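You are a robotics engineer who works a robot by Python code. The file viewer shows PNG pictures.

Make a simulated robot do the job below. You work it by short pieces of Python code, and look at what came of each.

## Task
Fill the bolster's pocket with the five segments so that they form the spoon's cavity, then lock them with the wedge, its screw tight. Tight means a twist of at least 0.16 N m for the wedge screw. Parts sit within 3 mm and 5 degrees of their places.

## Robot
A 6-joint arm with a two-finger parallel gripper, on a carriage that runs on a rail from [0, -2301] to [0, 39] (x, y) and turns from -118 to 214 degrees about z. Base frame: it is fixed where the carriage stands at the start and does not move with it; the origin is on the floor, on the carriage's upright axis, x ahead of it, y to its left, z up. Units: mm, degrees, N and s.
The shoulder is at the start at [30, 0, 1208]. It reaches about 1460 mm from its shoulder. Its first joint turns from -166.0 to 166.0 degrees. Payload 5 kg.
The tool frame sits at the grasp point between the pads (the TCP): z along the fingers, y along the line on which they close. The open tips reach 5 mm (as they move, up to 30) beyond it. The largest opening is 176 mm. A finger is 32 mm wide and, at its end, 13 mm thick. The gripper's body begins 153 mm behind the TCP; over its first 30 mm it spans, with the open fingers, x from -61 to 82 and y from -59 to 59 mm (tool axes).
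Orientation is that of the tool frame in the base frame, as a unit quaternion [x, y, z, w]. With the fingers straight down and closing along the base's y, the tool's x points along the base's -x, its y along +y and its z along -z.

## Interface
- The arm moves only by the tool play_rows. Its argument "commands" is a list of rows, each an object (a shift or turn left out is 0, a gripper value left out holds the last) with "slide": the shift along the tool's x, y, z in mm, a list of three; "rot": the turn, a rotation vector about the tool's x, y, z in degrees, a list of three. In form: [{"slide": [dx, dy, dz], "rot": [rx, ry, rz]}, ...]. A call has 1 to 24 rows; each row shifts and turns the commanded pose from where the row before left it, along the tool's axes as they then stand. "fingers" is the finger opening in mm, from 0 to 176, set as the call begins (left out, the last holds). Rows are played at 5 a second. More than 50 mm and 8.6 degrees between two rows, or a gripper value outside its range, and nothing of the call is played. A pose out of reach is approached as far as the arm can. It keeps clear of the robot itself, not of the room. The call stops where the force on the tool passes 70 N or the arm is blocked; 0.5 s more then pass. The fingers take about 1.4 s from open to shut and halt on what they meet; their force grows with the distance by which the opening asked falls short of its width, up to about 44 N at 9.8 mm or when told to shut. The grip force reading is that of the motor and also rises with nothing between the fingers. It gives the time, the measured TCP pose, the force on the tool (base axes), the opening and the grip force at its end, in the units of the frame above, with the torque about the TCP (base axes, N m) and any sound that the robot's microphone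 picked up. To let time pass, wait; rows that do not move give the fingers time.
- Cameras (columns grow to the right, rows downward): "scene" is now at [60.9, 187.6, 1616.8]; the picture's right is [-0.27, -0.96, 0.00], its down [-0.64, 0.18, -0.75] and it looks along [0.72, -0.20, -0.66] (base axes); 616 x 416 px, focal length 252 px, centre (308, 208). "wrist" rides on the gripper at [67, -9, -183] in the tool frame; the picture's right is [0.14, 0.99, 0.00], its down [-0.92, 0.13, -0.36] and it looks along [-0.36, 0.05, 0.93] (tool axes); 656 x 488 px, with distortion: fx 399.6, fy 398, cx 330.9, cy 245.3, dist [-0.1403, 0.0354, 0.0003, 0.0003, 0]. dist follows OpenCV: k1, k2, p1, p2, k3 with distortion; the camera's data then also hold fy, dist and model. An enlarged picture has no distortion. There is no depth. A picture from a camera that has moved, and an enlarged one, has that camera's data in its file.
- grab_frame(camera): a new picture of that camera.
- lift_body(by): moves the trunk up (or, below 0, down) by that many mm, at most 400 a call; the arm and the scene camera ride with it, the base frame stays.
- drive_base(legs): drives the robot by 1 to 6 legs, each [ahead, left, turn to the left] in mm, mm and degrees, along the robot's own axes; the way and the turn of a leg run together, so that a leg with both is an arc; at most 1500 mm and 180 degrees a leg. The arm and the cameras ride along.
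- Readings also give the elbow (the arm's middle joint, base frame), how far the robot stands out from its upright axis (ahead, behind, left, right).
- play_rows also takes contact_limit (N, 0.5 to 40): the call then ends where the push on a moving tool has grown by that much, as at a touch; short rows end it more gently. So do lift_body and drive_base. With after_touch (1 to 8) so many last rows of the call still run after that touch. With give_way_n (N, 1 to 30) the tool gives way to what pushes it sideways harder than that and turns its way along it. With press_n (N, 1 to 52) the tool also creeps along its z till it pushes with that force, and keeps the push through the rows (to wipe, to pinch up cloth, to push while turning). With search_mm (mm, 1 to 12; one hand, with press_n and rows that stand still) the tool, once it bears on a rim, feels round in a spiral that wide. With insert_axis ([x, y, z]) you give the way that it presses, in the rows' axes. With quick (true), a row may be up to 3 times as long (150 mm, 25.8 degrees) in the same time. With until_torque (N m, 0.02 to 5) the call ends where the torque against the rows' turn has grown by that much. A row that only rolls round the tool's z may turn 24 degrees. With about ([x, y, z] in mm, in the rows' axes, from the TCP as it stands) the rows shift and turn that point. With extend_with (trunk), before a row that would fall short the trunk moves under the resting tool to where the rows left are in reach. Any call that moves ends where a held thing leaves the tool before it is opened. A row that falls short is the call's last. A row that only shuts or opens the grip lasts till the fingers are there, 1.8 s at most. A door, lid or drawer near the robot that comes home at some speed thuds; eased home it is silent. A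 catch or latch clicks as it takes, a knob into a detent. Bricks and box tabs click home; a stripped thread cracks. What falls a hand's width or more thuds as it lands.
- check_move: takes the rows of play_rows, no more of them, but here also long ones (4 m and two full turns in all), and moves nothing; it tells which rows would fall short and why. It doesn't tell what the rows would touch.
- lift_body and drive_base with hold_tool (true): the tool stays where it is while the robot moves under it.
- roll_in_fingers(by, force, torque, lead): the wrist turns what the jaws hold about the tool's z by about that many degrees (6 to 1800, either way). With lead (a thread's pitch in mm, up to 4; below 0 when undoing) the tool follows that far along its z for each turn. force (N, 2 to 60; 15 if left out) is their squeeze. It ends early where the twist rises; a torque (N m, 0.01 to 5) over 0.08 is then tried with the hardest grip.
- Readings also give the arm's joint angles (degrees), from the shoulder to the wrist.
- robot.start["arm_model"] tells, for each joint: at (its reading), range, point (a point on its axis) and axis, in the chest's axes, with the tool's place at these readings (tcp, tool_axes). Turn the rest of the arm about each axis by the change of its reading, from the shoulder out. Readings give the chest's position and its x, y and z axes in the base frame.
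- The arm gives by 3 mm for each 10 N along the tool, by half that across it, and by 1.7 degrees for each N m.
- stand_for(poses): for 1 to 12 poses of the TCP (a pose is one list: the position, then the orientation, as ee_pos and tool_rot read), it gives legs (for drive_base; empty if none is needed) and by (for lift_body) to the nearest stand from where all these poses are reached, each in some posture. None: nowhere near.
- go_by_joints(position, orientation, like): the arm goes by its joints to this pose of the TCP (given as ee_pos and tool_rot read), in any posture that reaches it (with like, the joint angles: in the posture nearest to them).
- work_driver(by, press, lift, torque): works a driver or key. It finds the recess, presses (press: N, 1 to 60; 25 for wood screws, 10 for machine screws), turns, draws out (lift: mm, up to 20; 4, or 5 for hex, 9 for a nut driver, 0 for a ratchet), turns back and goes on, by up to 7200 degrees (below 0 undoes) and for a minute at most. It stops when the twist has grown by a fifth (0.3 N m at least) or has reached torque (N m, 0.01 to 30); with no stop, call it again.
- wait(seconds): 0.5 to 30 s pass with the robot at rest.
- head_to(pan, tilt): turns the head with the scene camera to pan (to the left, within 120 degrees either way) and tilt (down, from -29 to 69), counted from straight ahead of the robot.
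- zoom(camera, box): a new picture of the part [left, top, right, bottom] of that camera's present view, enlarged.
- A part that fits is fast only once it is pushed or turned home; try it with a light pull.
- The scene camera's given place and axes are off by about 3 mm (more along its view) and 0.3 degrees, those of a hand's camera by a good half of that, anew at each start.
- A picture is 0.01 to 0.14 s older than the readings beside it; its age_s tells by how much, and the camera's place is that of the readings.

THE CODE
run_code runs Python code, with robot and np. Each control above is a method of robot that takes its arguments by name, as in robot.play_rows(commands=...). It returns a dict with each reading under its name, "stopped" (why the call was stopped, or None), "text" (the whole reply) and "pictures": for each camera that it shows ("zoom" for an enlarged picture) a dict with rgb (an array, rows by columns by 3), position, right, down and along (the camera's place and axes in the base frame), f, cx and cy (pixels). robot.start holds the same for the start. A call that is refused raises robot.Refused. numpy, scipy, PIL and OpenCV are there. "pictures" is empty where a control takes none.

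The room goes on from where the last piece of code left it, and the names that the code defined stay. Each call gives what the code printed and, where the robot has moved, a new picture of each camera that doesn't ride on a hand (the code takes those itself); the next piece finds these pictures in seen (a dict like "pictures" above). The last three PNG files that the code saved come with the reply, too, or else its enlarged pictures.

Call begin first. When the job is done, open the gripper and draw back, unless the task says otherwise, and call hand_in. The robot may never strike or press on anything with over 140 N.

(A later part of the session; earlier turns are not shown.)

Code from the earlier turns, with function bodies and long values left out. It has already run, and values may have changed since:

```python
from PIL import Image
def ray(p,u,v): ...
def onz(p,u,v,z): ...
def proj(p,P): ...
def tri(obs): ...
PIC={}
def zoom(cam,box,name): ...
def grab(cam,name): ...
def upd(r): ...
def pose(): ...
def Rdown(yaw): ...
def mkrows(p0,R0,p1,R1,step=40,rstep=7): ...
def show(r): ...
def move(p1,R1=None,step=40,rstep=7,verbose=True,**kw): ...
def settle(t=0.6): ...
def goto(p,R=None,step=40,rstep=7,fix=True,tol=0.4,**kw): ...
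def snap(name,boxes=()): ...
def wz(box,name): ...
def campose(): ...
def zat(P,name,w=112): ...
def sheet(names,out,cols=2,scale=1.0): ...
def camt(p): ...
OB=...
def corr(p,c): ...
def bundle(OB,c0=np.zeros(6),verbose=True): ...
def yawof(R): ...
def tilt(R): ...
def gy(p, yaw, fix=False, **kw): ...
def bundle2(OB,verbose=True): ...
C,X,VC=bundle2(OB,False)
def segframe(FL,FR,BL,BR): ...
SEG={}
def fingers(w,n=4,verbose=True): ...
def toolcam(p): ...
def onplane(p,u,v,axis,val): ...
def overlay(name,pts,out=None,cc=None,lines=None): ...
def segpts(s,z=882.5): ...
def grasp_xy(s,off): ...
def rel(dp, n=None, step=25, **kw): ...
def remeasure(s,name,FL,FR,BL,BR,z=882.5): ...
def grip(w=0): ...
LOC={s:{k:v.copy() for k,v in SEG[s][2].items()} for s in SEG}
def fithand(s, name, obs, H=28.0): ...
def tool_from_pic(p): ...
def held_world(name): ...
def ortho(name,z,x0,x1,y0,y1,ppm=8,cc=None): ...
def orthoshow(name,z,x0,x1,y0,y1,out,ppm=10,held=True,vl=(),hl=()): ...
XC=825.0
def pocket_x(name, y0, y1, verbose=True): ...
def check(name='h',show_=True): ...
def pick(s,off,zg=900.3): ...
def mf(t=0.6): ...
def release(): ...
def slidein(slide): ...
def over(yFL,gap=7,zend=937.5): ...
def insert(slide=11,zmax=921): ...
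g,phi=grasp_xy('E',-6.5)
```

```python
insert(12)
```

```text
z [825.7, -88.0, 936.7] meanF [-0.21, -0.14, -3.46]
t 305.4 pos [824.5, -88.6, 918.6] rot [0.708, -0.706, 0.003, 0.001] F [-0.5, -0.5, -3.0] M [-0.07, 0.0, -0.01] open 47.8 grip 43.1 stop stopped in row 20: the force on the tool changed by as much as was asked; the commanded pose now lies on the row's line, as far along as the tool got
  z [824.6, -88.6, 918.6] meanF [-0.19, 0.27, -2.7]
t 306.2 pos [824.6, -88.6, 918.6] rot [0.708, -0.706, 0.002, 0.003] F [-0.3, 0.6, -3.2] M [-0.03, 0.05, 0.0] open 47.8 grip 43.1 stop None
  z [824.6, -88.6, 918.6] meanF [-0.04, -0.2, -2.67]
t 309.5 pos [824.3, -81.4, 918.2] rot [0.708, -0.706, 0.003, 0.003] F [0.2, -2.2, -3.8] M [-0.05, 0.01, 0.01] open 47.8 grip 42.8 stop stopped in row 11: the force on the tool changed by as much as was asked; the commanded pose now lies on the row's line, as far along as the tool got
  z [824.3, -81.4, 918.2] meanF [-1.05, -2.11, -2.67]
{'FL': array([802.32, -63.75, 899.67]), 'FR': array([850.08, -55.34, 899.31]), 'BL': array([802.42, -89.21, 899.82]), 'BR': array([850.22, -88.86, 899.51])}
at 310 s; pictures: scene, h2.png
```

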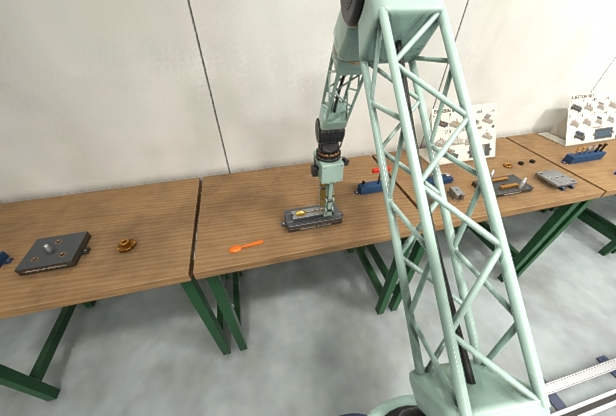

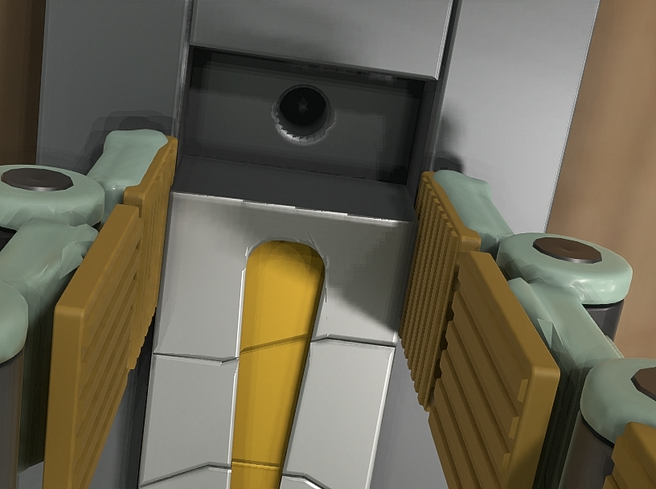

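```python
release()
gy([825,-45,965],90);settle(1)
zat([825,-100,880],'G1',130);wz([130,0,530,298],'G1w')
def T(obs):return tri([(corr(PIC[n],VC.get(n,C)),u,v) for n,u,v in obs])
print('end wall foot near',T([('P1a',252,78),('P2a',247,42),('P4a',355,426)]))
print('end wall foot far',T([('P1a',245,316),('P2a',240,366),('P4a',413,182)]))
orthoshow('G1',887.3,790,860,-125,-75,'o1',ppm=12,held=False)
orthoshow('G1',871.2,790,860,-125,-75,'o2',ppm=12,held=False)
orthoshow('G1',899.2,790,860,-125,-75,'o3',ppm=12,held=False)
for n in ('o1','o2','o3'):PIC[n]={'rgb':np.array(Image.open(n+'.png'))}
sheet(['o1','o2','o3'],'s');Image.fromarray(PIC['G1']['rgb']).save('a1.png');Image.fromarray(PIC['G1w']['rgb']).save('a2.png')
```

```text
t 311.8 pos [824.2, -81.4, 917.9] rot [0.708, -0.706, 0.002, 0.003] F [-0.4, -0.1, -2.8] M [-0.02, 0.02, 0.02] open 47.8 grip 42.7 stop stopped in row 6: the force on the tool changed by as much as was asked; the commanded pose now lies on the row's line, as far along as the tool got
  z [824.2, -81.5, 917.9] meanF [-0.06, 0.47, -3.21]
t 313.6 pos [824.2, -81.6, 917.9] rot [0.707, -0.707, 0.002, 0.002] F [0.2, 0.0, -0.7] M [-0.05, -0.04, 0.0] open 57.6 grip 0.1 stop None
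t 314.7 pos [826.2, -81.7, 933.0] rot [0.707, -0.707, 0.002, 0.002] F [-0.4, 0.5, 0.2] M [-0.06, 0.02, 0.02] open 57.6 grip 0.0 stop None
t 315.4 pos [826.0, -80.7, 958.0] rot [0.708, -0.707, 0.004, 0.002] F [-0.3, 0.5, -0.3] M [0.02, 0.02, 0.02] open 57.6 grip 0.1 stop None
t 316.1 pos [826.0, -80.7, 958.0] rot [0.708, -0.706, 0.003, 0.001] F [0.4, -0.4, -0.5] M [0.0, 0.0, 0.01] open 63.8 grip 0.0 stop None
t 317.4 pos [825.0, -45.6, 965.7] rot [0.709, -0.705, -0.004, 0.0] F [0.1, -0.2, -0.2] M [-0.01, 0.01, -0.02] open 63.8 grip 0.1 stop None
end wall foot near (array([ 803.1 , -108.29,  880.74]), array([0.77, 0.86, 0.7 ]))
end wall foot far (array([ 847.72, -109.4 ,  876.23]), array([0.66, 1.41, 1.16]))
at 318 s; pictures: scene, s.png, a1.png, a2.png
```

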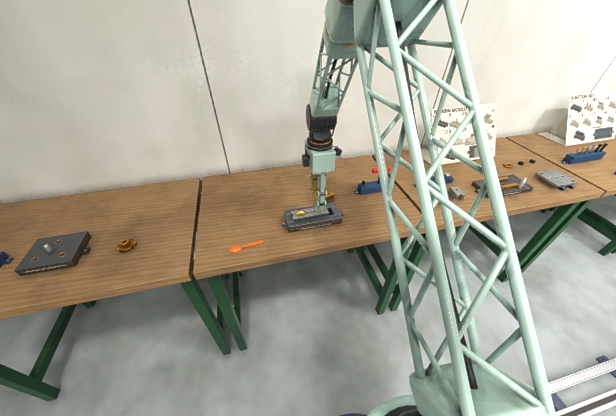

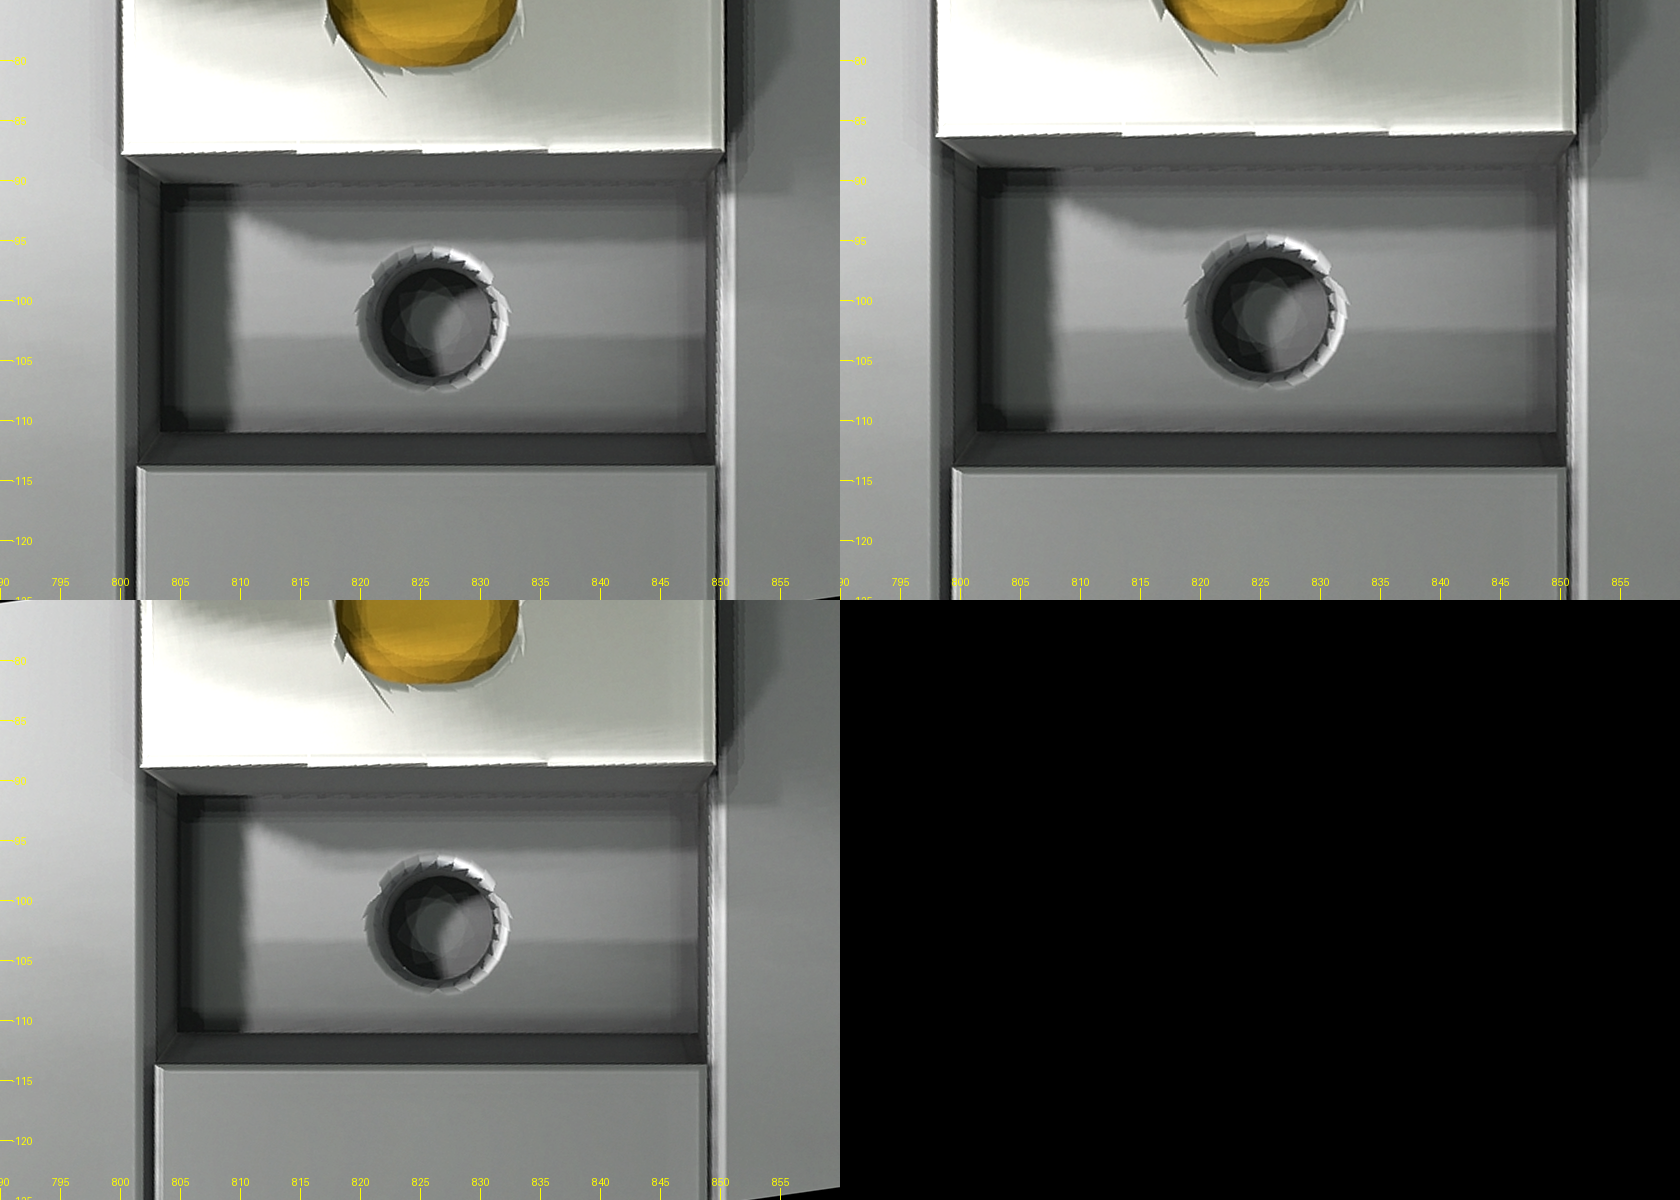

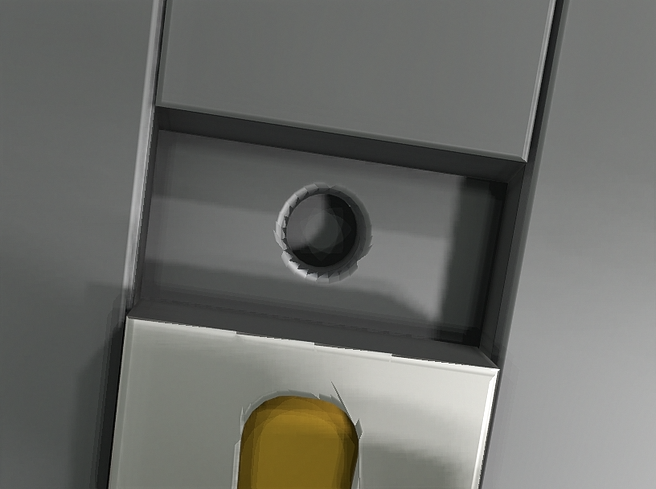

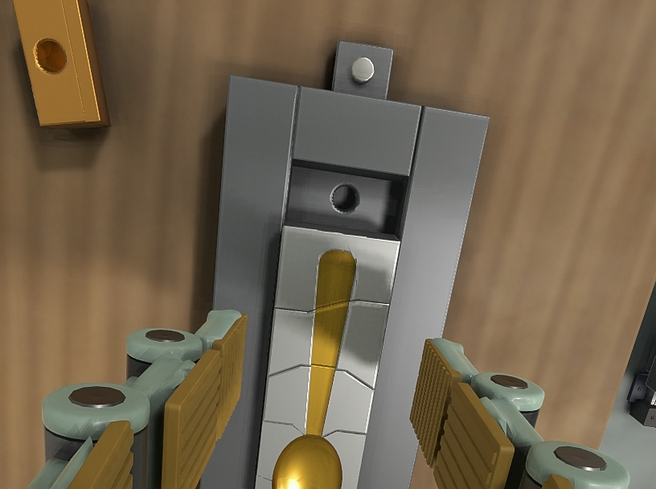

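```python
pts={k:np.mean([onz(corr(PIC[n],VC[n]),*o[w],881.1) for n,o in OB.items() if w in o],0) for k,w in dict(FL='Wf2',FR='Wf1',BL='Ws2',BR='Ws1',H='Wh').items()}
SEG['W']=segframe(pts['FL'],pts['FR'],pts['BL'],pts['BR']);print(SEG['W']);LOC['W']={k:v.copy() for k,v in SEG['W'][2].items()}
c,phi,_=SEG['W'];f=np.array([np.cos(np.radians(phi)),np.sin(np.radians(phi))]);WH=np.array([(pts['H'][:2]-c)@[f[1],-f[0]],(pts['H'][:2]-c)@f]);print('hole local',WH)
g,phi=grasp_xy('W',-3);print(g,phi)
gy([*g,955],phi);settle(1)
zat([*g,878],'W5',140);overlay('W5',segpts('W',881.1))
```

```text
(array([ 944.94, -137.52]), np.float64(12.844648996804878), {'FL': array([-23.66,  12.67]), 'FR': array([23.66, 11.89]), 'BL': array([-23.74, -11.9 ]), 'BR': array([ 23.74, -12.65])})
hole local [0.1  2.22]
[ 942.02 -138.19] 12.844648996804878
t 321.9 pos [941.9, -138.1, 954.7] rot [-0.111, 0.994, 0.001, 0.001] F [0.1, 0.4, -0.3] M [0.01, -0.03, 0.04] open 63.8 grip 0.0 stop None
at 323 s; pictures: scene, W5.png
```

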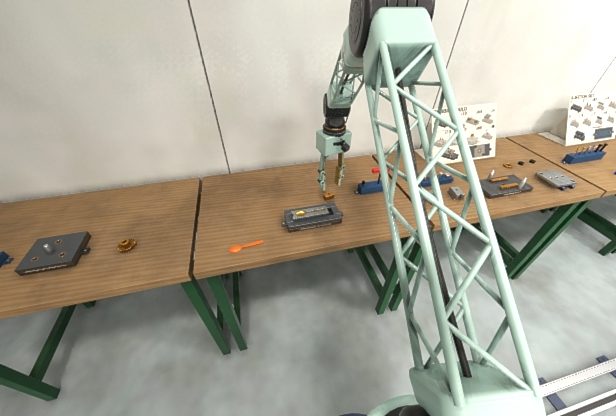

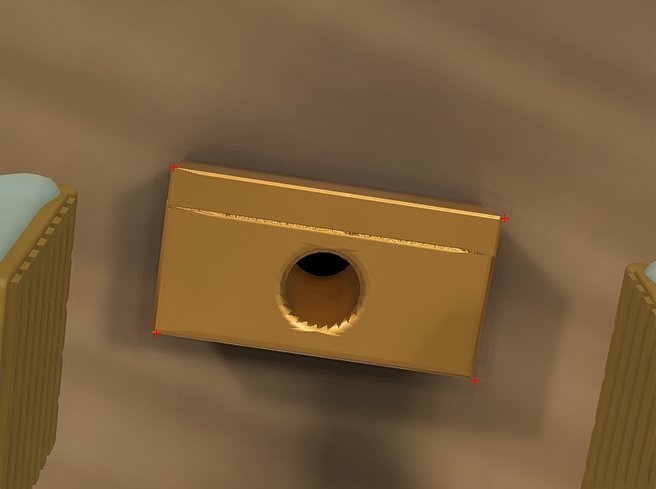

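```python
LOC['W']={'FL':np.array([-23.7,12.28]),'FR':np.array([23.7,12.28]),'BL':np.array([-23.7,-12.28]),'BR':np.array([23.7,-12.28])}
SEG['W']=(SEG['W'][0],11.95,LOC['W'])
pick('W',-3,zg=899.6)
```

```text
t 326.9 pos [941.9, -139.4, 920.5] rot [-0.105, 0.994, -0.002, 0.0] F [1.0, -0.2, -0.7] M [-0.01, -0.01, -0.01] open 63.8 grip 0.0 stop None
t 328.5 pos [941.7, -136.3, 899.6] rot [-0.104, 0.995, 0.0, -0.001] F [-0.2, 0.2, 0.1] M [-0.01, 0.02, -0.01] open 63.8 grip 0.1 stop None
t 330.7 pos [941.7, -138.2, 899.6] rot [-0.104, 0.995, 0.003, 0.0] F [0.1, 1.3, 0.0] M [0.02, -0.03, -0.03] open 52.1 grip 0.0 stop None
t 332.3 pos [941.7, -138.3, 899.2] rot [-0.104, 0.995, 0.003, 0.0] F [-0.1, -0.3, -0.4] M [0.01, 0.0, -0.02] open 47.9 grip 43.4 stop None
t 333.3 pos [941.7, -138.3, 913.9] rot [-0.104, 0.995, 0.003, 0.0] F [-0.2, -0.5, -2.5] M [0.01, 0.03, 0.01] open 47.9 grip 43.6 stop None
t 334.2 pos [942.0, -137.0, 942.7] rot [-0.104, 0.995, 0.003, -0.001] F [0.3, 0.1, -3.4] M [-0.02, 0.06, -0.01] open 47.9 grip 43.3 stop None
[0.06, -0.17, -2.25]
at 335 s; pictures: scene, g.png, g2.png
```

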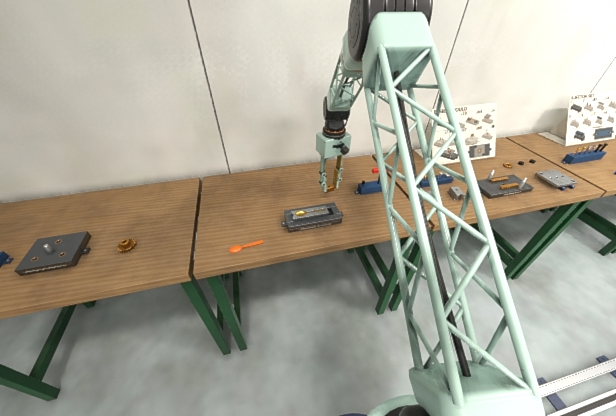

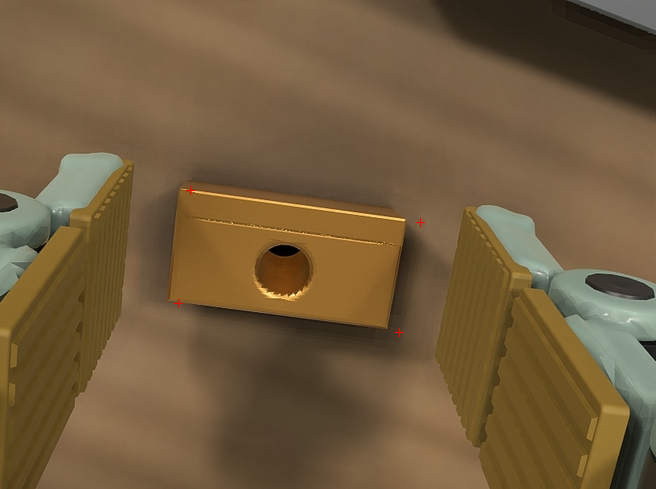

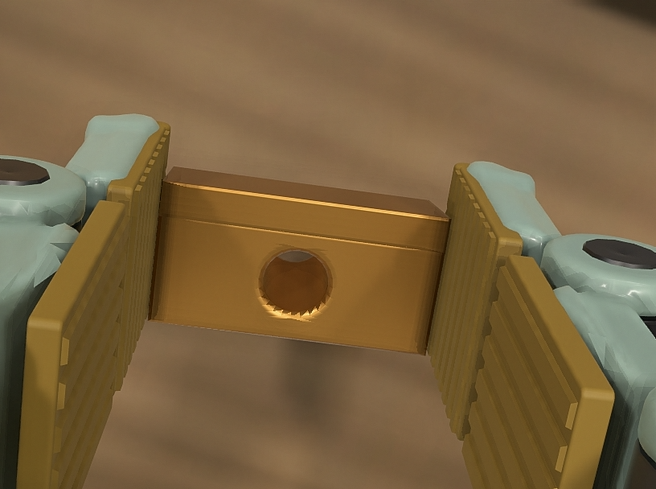

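```python
HELD=fithand('W','g2',{'FL':(425,354),'FR':(150,319),'BL':(449,219),'BR':(163,181)},H=27)
q=toolcam(PIC['g2']);print('hole in tool',onplane(q,296,284,2,HELD['t'][2]),'bottom back',onplane(q,431,201,2,HELD['t'][2]+27),onplane(q,175,166,2,HELD['t'][2]+27))
rel([0,0,25])
hx=HELD['t'][0]-2.25
yT=-100.8+hx;xT=XC+HELD['t'][1];print(xT,yT)
gy([xT,yT,968],90,step=25,rstep=5);settle(1)
move([xT,yT,951],Rdown(90),step=4);settle(1)
def checkW():
    wz([190,40,500,271],'h');h=held_world('h')
    cx,ang=pocket_x('h',-139,-124)
    hx=np.mean([h[k+'b'][0] for k in ('FL','FR','BL','BR')]);fy=(h['FLb'][1]+h['FRb'][1])/2
    print('pocket x %.2f part x %.2f dx %.2f front y %.2f yaw %.2f bottom z %.1f'%(cx,hx,cx-hx,fy,np.degrees(np.arctan2(h['FRb'][1]-h['FLb'][1],47.4)),h['FLb'][2]))
    orthoshow('h',887.3,770,880,-160,-75,'o',ppm=9)
checkW()
```

```text
in hand [-4.18  0.54 19.11 -0.57  0.34 -0.39] res px [-0.6  0.1 -0.1  0.3  0.4 -0.5  0.3  0.1]
hole in tool [-6.72  0.7  19.11] bottom back [ 3.35 24.65 46.11] [  3.42 -23.25  46.11]
t 335.5 pos [941.4, -137.4, 968.3] rot [-0.104, 0.995, 0.003, -0.001] F [-0.3, 0.3, -2.8] M [-0.05, 0.01, -0.03] open 47.9 grip 43.3 stop None
825.5365567406302 -107.22853070934029
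t 339.6 pos [827.2, -107.5, 968.2] rot [-0.706, 0.709, 0.0, 0.0] F [-0.2, -0.2, -2.5] M [0.04, 0.0, 0.0] open 47.9 grip 44.0 stop None
t 342.0 pos [824.0, -107.3, 952.5] rot [0.709, -0.705, -0.001, 0.001] F [0.0, -0.2, -2.3] M [-0.01, 0.06, -0.02] open 47.9 grip 43.5 stop None
edges [[-127.75, 772.75, 876.15], [-135.25, 772.75, 876.05]]
pocket x 824.42 part x 823.40 dx 1.03 front y -90.56 yaw 0.53 bottom z 905.2
{'FLb': array([799.59, -90.78, 905.23]), 'FRb': array([846.98, -90.34, 904.65]), 'BLb': array([ 799.82, -115.34,  905.41]), 'BRb': array([ 847.21, -114.9 ,  904.83])}
at 343 s; pictures: scene, h.png, o.png
```

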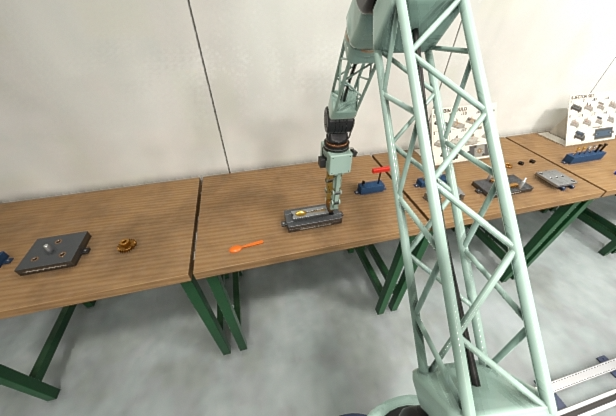

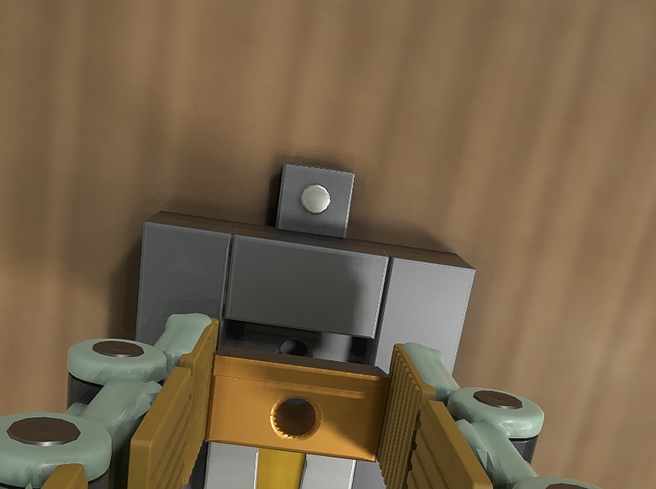

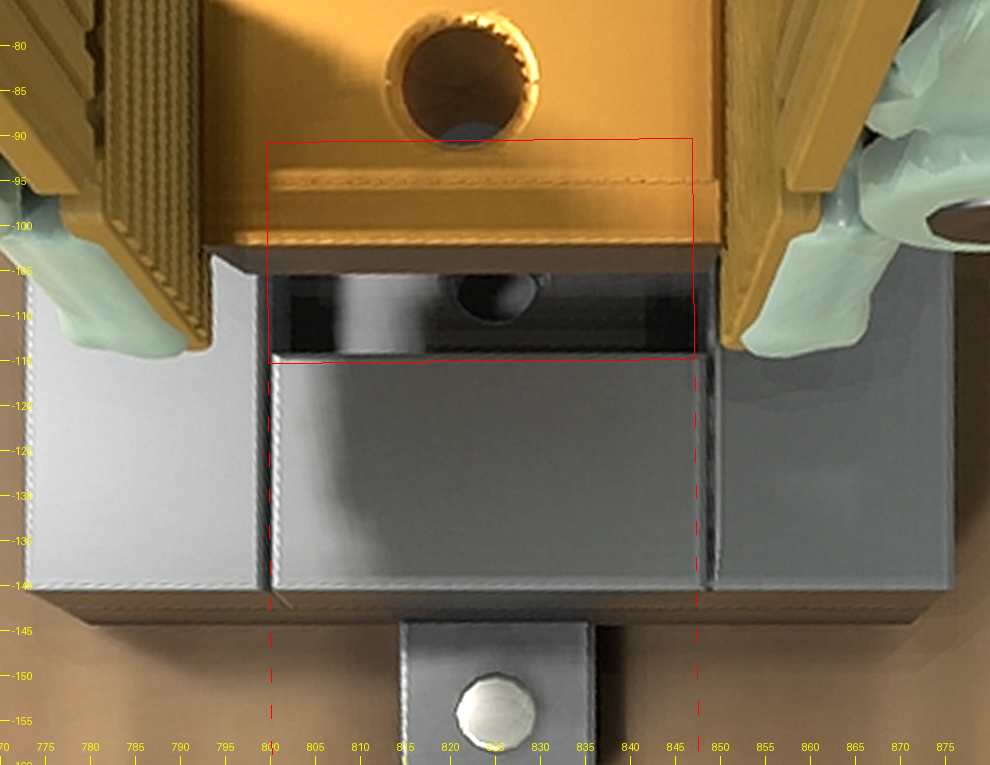

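```python
upd(robot.play_rows(commands=[{'rot':[0,0,0.4]}]));rel([1.0,-0.6,0]);settle()
rel([0,0,-14],step=1.2,contact_limit=5);mf();checkW()
```

```text
t 344.3 pos [825.5, -106.5, 950.3] rot [-0.705, 0.71, 0.0, -0.001] F [0.5, -0.3, -2.3] M [-0.05, 0.0, -0.01] open 47.9 grip 43.8 stop None
t 347.7 pos [826.0, -107.0, 937.7] rot [-0.705, 0.71, 0.0, -0.001] F [-0.3, -0.2, -2.7] M [-0.01, -0.01, 0.01] open 47.9 grip 43.2 stop None
  z [826.0, -106.9, 937.7] meanF [0.03, -0.13, -2.71]
edges [[-127.75, 772.85, 876.35], [-135.25, 772.85, 876.25]]
pocket x 824.58 part x 824.43 dx 0.14 front y -91.14 yaw 0.03 bottom z 891.6
{'FLb': array([800.73, -91.15, 891.63]), 'FRb': array([848.12, -91.12, 890.99]), 'BLb': array([ 800.74, -115.71,  891.77]), 'BRb': array([ 848.14, -115.68,  891.13])}
at 348 s; pictures: scene, h.png, o.png
```

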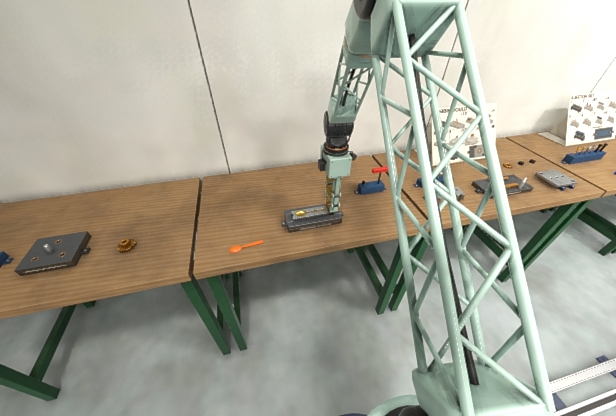

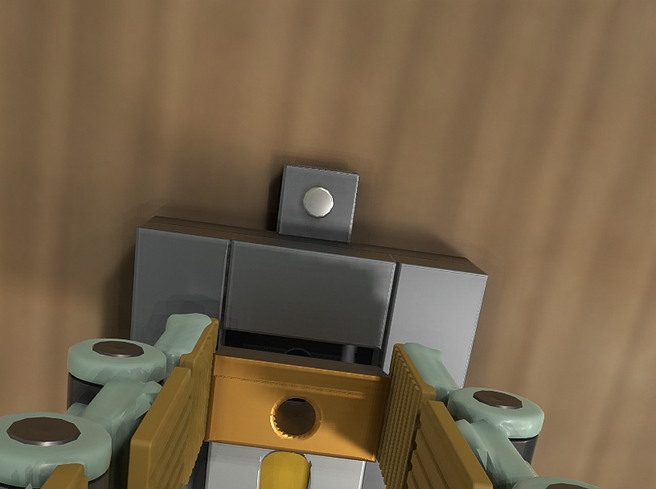

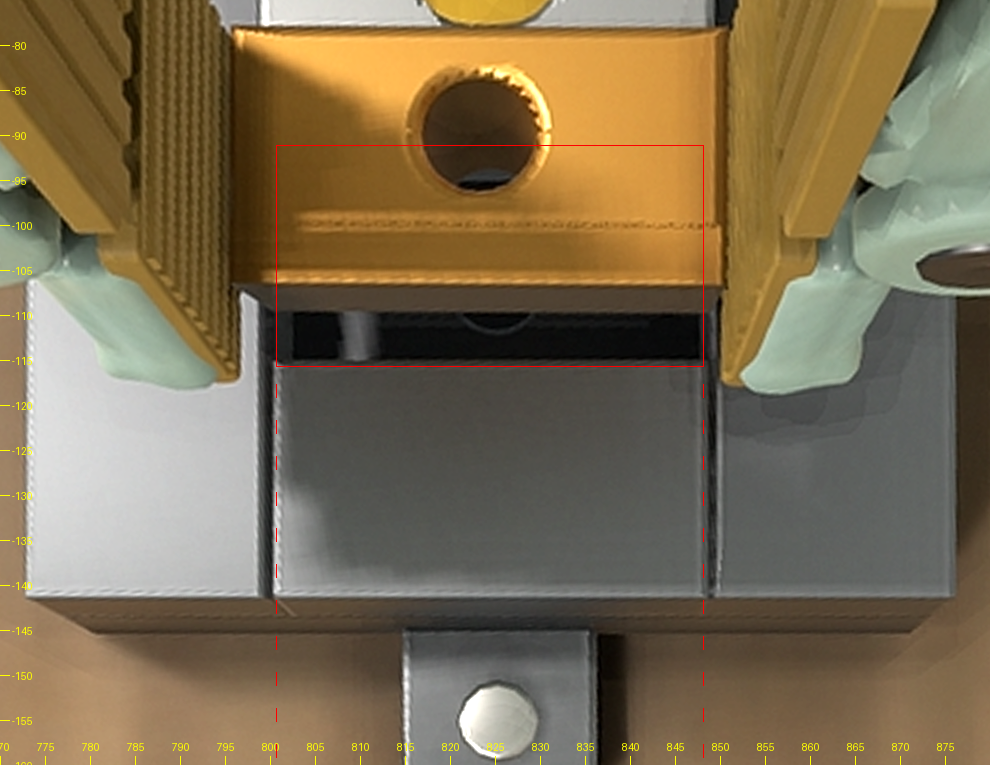

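```python
rel([0,-0.7,0]);settle()
rel([0,0,-26],step=1.2,contact_limit=7);mf();checkW()
```

```text
t 348.8 pos [825.7, -108.5, 938.0] rot [-0.705, 0.709, 0.001, 0.0] F [0.1, -0.7, -2.6] M [0.03, -0.01, 0.01] open 47.9 grip 43.0 stop None
t 354.1 pos [825.7, -108.5, 917.0] rot [-0.706, 0.709, 0.001, 0.0] F [-1.1, 0.1, -0.1] M [0.06, 0.1, 0.03] open 47.9 grip 43.5 stop stopped in row 21: the force on the tool changed by as much as was asked; the commanded pose now lies on the row's line, as far along as the tool got
  z [825.7, -108.5, 917.0] meanF [-0.33, 0.02, 0.5]
edges [[-127.75, 773.05, 876.75], [-135.25, 773.05, 876.75]]
pocket x 824.90 part x 824.62 dx 0.28 front y -91.40 yaw 0.10 bottom z 871.1
{'FLb': array([800.9 , -91.44, 871.1 ]), 'FRb': array([848.3 , -91.35, 870.47]), 'BLb': array([ 800.95, -116.  ,  871.27]), 'BRb': array([ 848.34, -115.91,  870.64])}
at 355 s; pictures: scene, h.png, o.png
```

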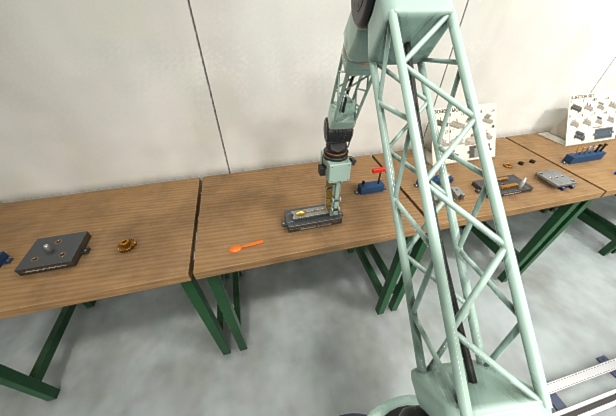

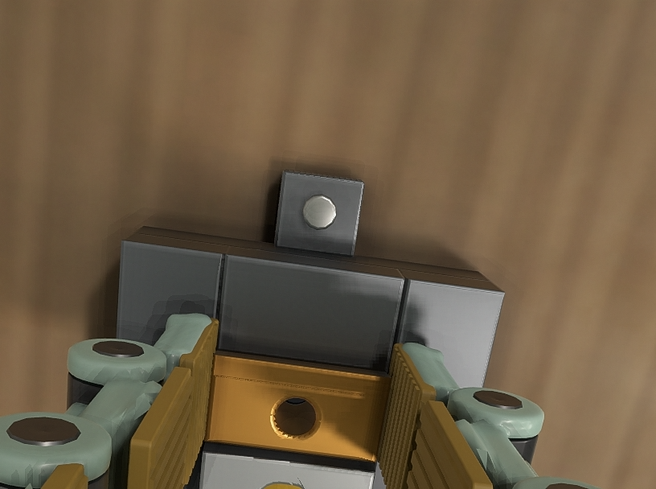

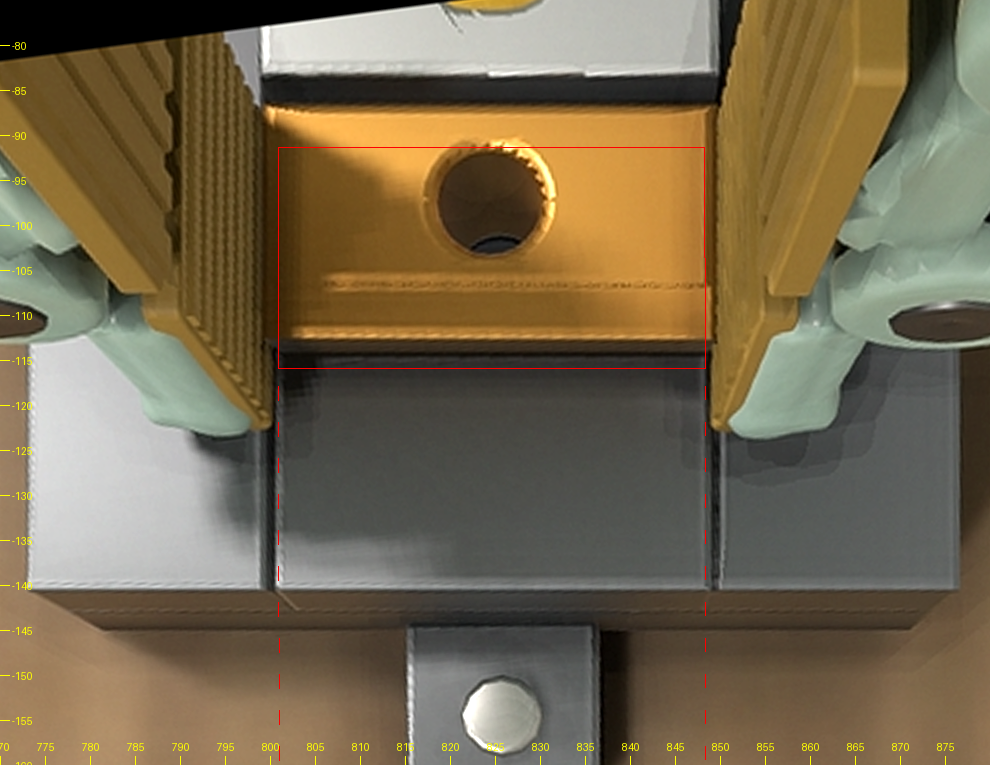

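```python
fingers(58,4);rel([0,0,15],step=5);rel([0,0,20])
gy([834,-34.5,950],90,fix=True,tol=1.2);settle()
p=zat([825,-100.8,898],'G2',112);print(p['position'])
orthoshow('G2',898.2,795,855,-122,-80,'o1',ppm=14,held=False)
```

```text
t 355.9 pos [825.6, -108.4, 917.0] rot [-0.705, 0.709, -0.004, 0.002] F [0.3, 0.4, -0.2] M [0.01, -0.02, -0.03] open 57.6 grip 0.0 stop None
t 357.0 pos [825.6, -107.4, 930.2] rot [-0.705, 0.709, -0.004, 0.002] F [-1.1, 1.0, -0.3] M [0.0, 0.02, 0.0] open 57.6 grip 0.0 stop None
t 357.6 pos [827.0, -108.8, 951.6] rot [-0.705, 0.709, -0.004, 0.002] F [-0.1, 0.2, -0.7] M [0.03, 0.04, -0.01] open 57.6 grip 0.0 stop None
t 361.0 pos [834.8, -32.5, 950.2] rot [0.709, -0.705, -0.001, 0.004] F [-0.9, -0.1, -0.2] M [0.02, 0.0, 0.01] open 57.6 grip 0.0 stop None
[ 846.2  -98.2 1135.3]
at 362 s; pictures: scene, G2.png, o1.png
```

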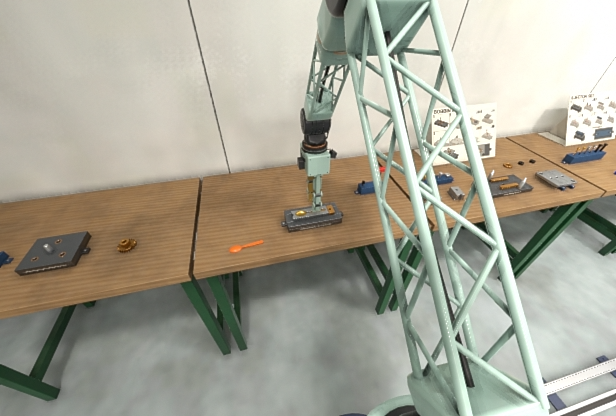

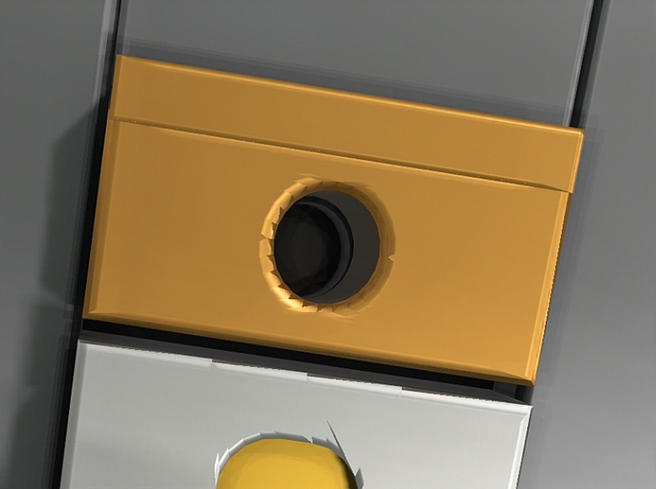

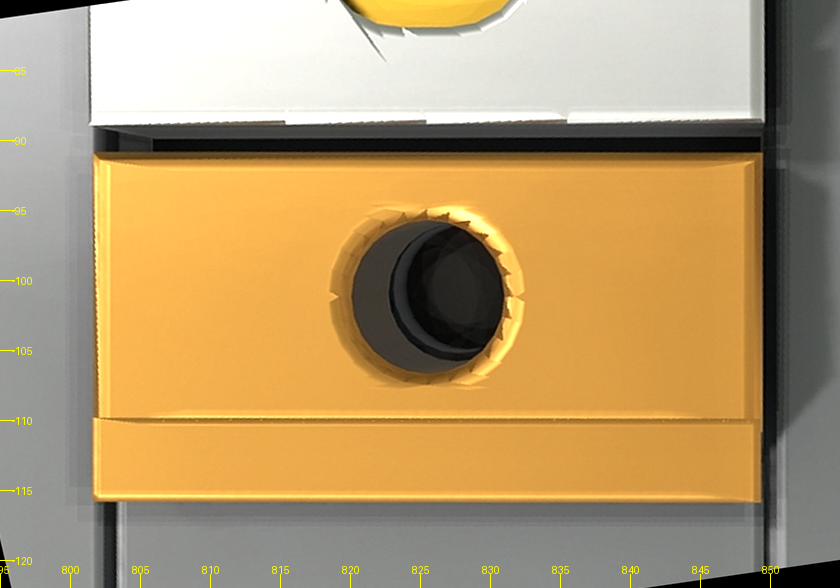

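```python
rel([-20.5,-2.5,0],step=5);settle(1)
p=zat([825,-100.8,898],'G2',112);print(p['position'])
orthoshow('G2',898.2,810,840,-116,-86,'o1',ppm=25,held=False)
im=Image.open('o1.png');a=np.array(im).astype(float);Image.fromarray((255*(a/255)**0.55).astype(np.uint8)).save('o1.png')
```

```text
t 362.9 pos [814.3, -36.0, 951.6] rot [0.708, -0.706, 0.0, 0.002] F [-0.5, -0.3, 0.8] M [-0.02, -0.05, -0.02] open 57.6 grip 0.0 stop None
[ 825.  -101.9 1135.3]
at 364 s; pictures: scene, G2.png, o1.png
```

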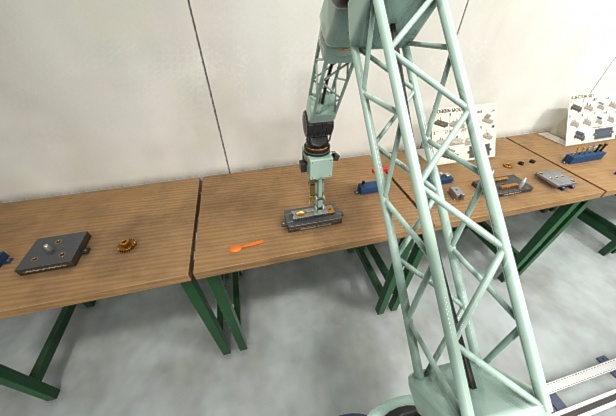

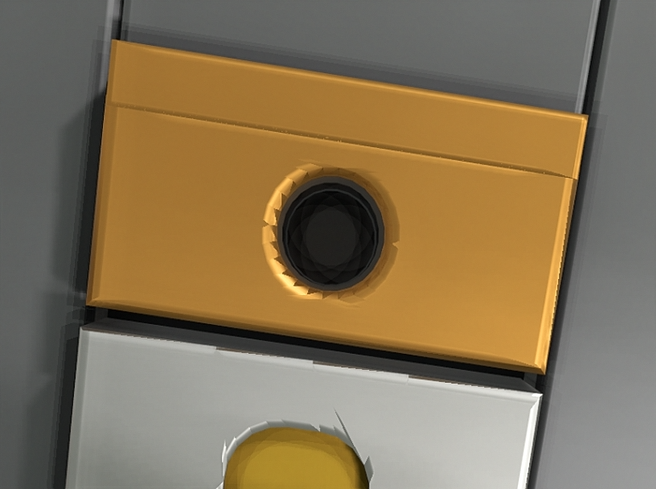

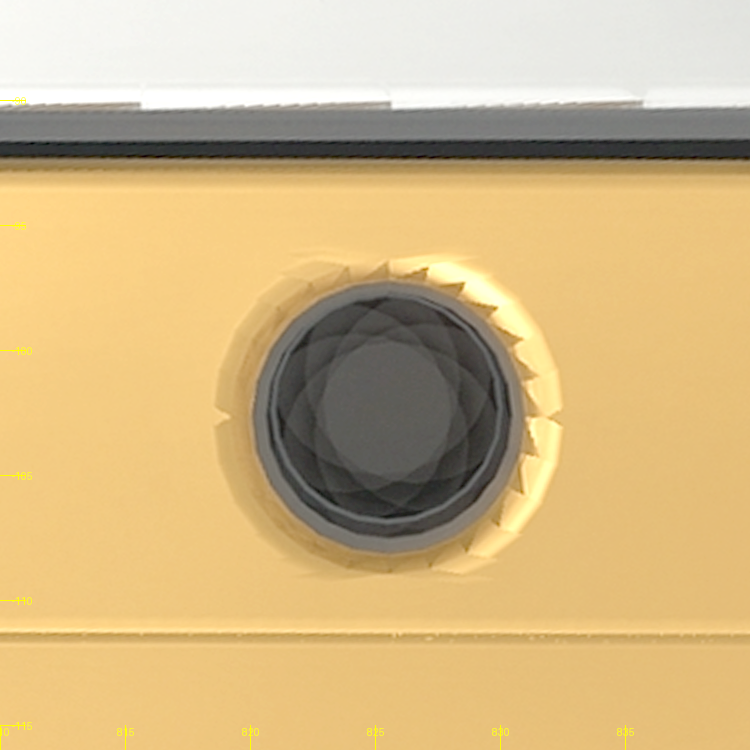

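```python
gy([825,83,950],90);fingers(16,5);settle()
move([825,83,926],Rdown(90),step=8);settle()
r=rel([0,0,-14],step=0.8,contact_limit=4);mf()
wz([240,150,440,299],'f16')
rel([0,0,40]);
k1=corr(PIC['K1'],VC['K1']);k2=corr(PIC['K2'],VC['K2']);k3=corr(PIC['K3'],C)
print('handle +y end',tri([(k1,565,60),(k2,268,482),(k3,328,108)]))
```

```text
t 365.4 pos [827.0, 85.0, 952.3] rot [0.708, -0.707, -0.001, 0.001] F [-0.3, 0.6, -0.1] M [0.02, 0.02, 0.01] open 57.6 grip 0.1 stop None
t 367.3 pos [827.0, 84.9, 952.3] rot [0.708, -0.707, -0.001, 0.001] F [-0.4, -0.5, -0.1] M [0.05, 0.03, 0.01] open 16.5 grip 0.0 stop None
t 369.2 pos [823.5, 81.8, 924.7] rot [0.707, -0.707, 0.001, -0.002] F [-0.4, 0.0, 0.1] M [0.04, -0.04, 0.01] open 16.5 grip 0.1 stop None
t 373.9 pos [821.3, 81.7, 914.0] rot [0.707, -0.707, 0.001, -0.002] F [-0.3, 0.1, 0.4] M [0.02, -0.03, -0.01] open 16.5 grip 0.0 stop stopped in row 18: the force on the tool changed by as much as was asked; the commanded pose now lies on the row's line, as far along as the tool got
  z [821.3, 81.7, 914.0] meanF [-0.4, 0.22, 0.63]
t 375.3 pos [821.2, 81.3, 952.6] rot [0.707, -0.707, 0.003, -0.002] F [0.4, 0.0, 0.3] M [0.01, 0.05, -0.01] open 16.5 grip 0.0 stop None
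handle +y end (array([ 954.32, -348.68,  978.09]), array([1.85, 2.34, 0.85]))
at 375 s; pictures: scene, f16.png
```

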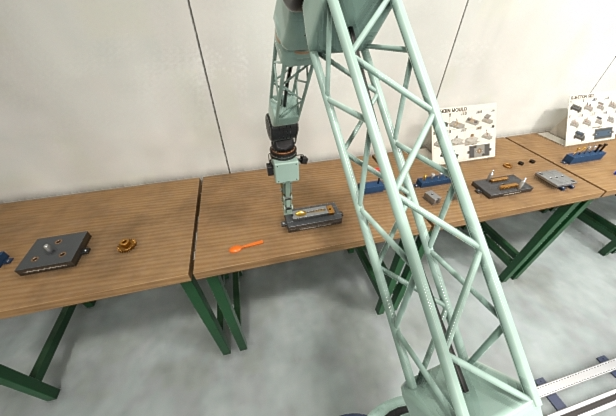

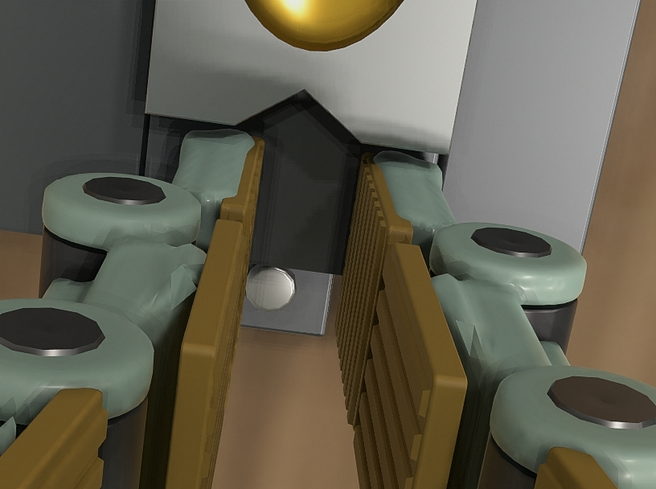

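```python
rel([0,0,70]);fingers(32,3)
gy([955.4,-300,1025],90,step=30);settle(1)
move([955.4,-311.2,965],Rdown(90),step=8,contact_limit=5);settle(1)
snap('w15');zat([955.4,-311.2,912],'S4',112);overlay('S4',[X['S'],X['Hn'],X['Hf']])
```

```text
t 376.3 pos [822.8, 82.6, 1022.0] rot [0.707, -0.707, 0.003, -0.003] F [0.0, -0.5, -0.1] M [-0.05, 0.0, -0.03] open 16.5 grip 0.0 stop None
t 377.4 pos [822.8, 82.6, 1021.8] rot [0.707, -0.707, 0.003, -0.002] F [0.3, -0.2, 0.5] M [0.02, 0.0, 0.02] open 32.2 grip 0.3 stop None
t 381.3 pos [954.9, -299.8, 1024.2] rot [0.708, -0.707, -0.003, -0.002] F [0.8, 0.4, -1.1] M [-0.02, 0.0, 0.02] open 32.2 grip 0.0 stop None
t 385.2 pos [955.8, -312.7, 965.8] rot [-0.705, 0.709, 0.0, 0.0] F [0.6, 0.2, -0.3] M [0.02, 0.03, 0.01] open 32.2 grip 0.2 stop None
at 386 s; pictures: scene, w15.png, S4.png
```

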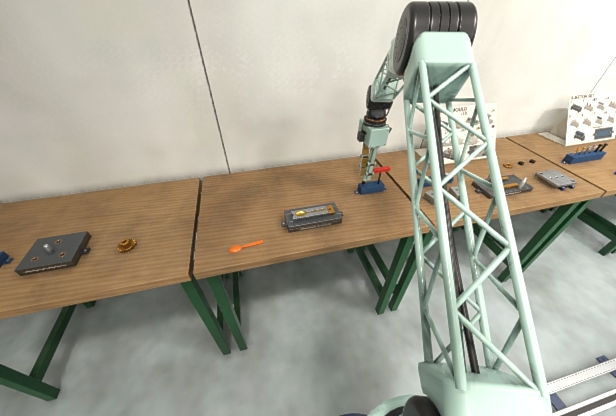

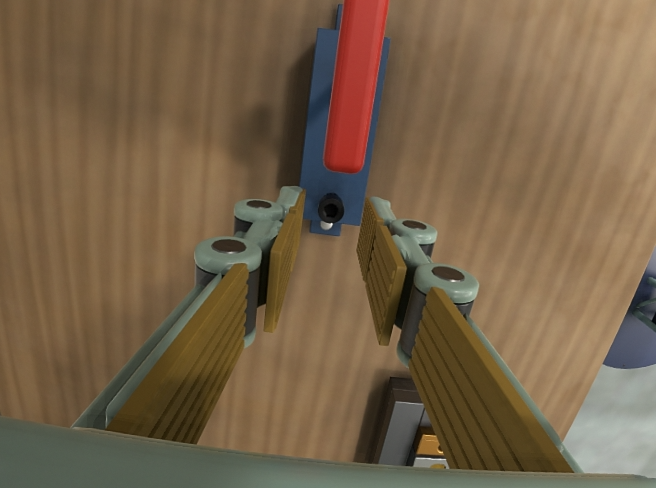

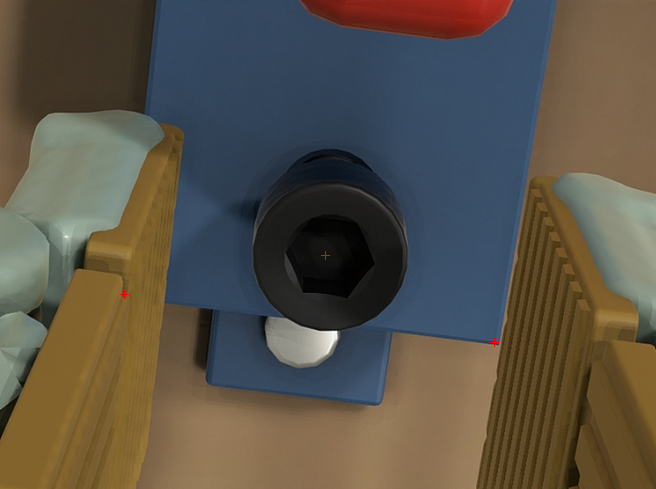

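```python
def tool_pt(name,u,v,zw):
    # point seen at (u,v) on the world plane z=zw, in the tool frame
    P=onz(corr(PIC[name],C),u,v,zw);t,R=tool_from_pic(PIC[name]);return R.inv().apply(P-t),P
pt,P=tool_pt('S4',330,256,915.7);print(pt,P)
def tslide(v,n=1,**kw):
    r=upd(robot.play_rows(commands=[{'slide':[float(x)/n for x in v]}]*n,**kw));show(r);return r
tslide([pt[0]-0.3,pt[1]-0.5,0]);settle()
tslide([0,0,pt[2]-17.7],n=16,contact_limit=4);settle(1)
wz([275,180,387,263],'S5')
```

```text
[-1.14  0.34 49.41] [ 954.94 -311.15  915.7 ]
t 386.6 pos [954.7, -311.5, 965.0] rot [-0.705, 0.709, 0.0, 0.0] F [0.2, 0.2, 0.2] M [-0.01, 0.03, 0.02] open 32.2 grip 0.1 stop None
t 390.8 pos [954.7, -311.4, 932.3] rot [-0.705, 0.709, 0.0, 0.0] F [0.4, 0.5, -0.2] M [0.01, -0.01, 0.03] open 32.2 grip 0.0 stop None
at 392 s; pictures: scene, S5.png
```

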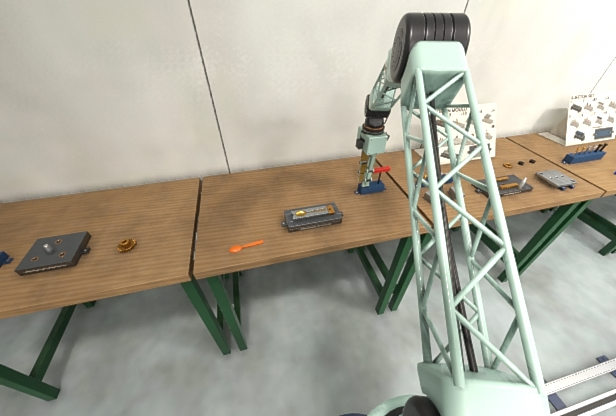

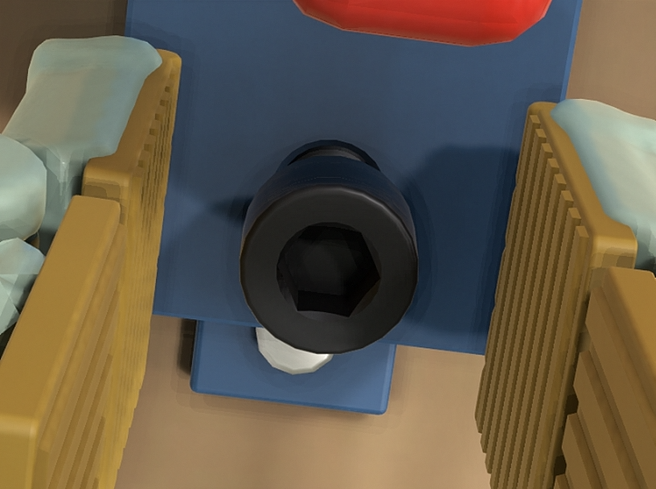

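```python
pt,P=tool_pt('S5',329,270,915.7);print(pt,P)
if abs(pt[0]-0.3)>0.5 or abs(pt[1]-0.5)>0.5: tslide([pt[0]-0.3,pt[1]-0.5,0]);settle()
fingers(21,3);grip(0);mf()
wz([275,180,387,263],'S6')
r=tslide([0,0,-40],n=16,contact_limit=8);mf()
wz([275,160,387,243],'S7')
zoom('scene',[345,150,405,200],'a1')
```

```text
[ 0.06  0.19 16.72] [ 954.79 -311.8   915.7 ]
t 392.7 pos [954.6, -311.4, 932.6] rot [-0.705, 0.709, 0.0, 0.0] F [0.2, 0.3, -0.2] M [0.0, -0.05, 0.02] open 21.3 grip 0.1 stop None
t 394.5 pos [954.6, -311.4, 932.5] rot [-0.705, 0.709, 0.0, 0.0] F [0.5, 0.9, -0.1] M [0.01, 0.0, 0.03] open 16.3 grip 43.9 stop None
  z [954.6, -311.4, 932.5] meanF [-0.22, 0.21, -0.34]
t 398.8 pos [955.0, -310.8, 972.1] rot [-0.705, 0.709, 0.0, 0.0] F [0.5, 0.2, -0.4] M [0.02, 0.03, 0.0] open 16.3 grip 44.0 stop None
  z [954.9, -310.8, 972.3] meanF [-0.13, 0.03, -0.03]
at 399 s; pictures: scene, S6.png, S7.png, a1.png
```

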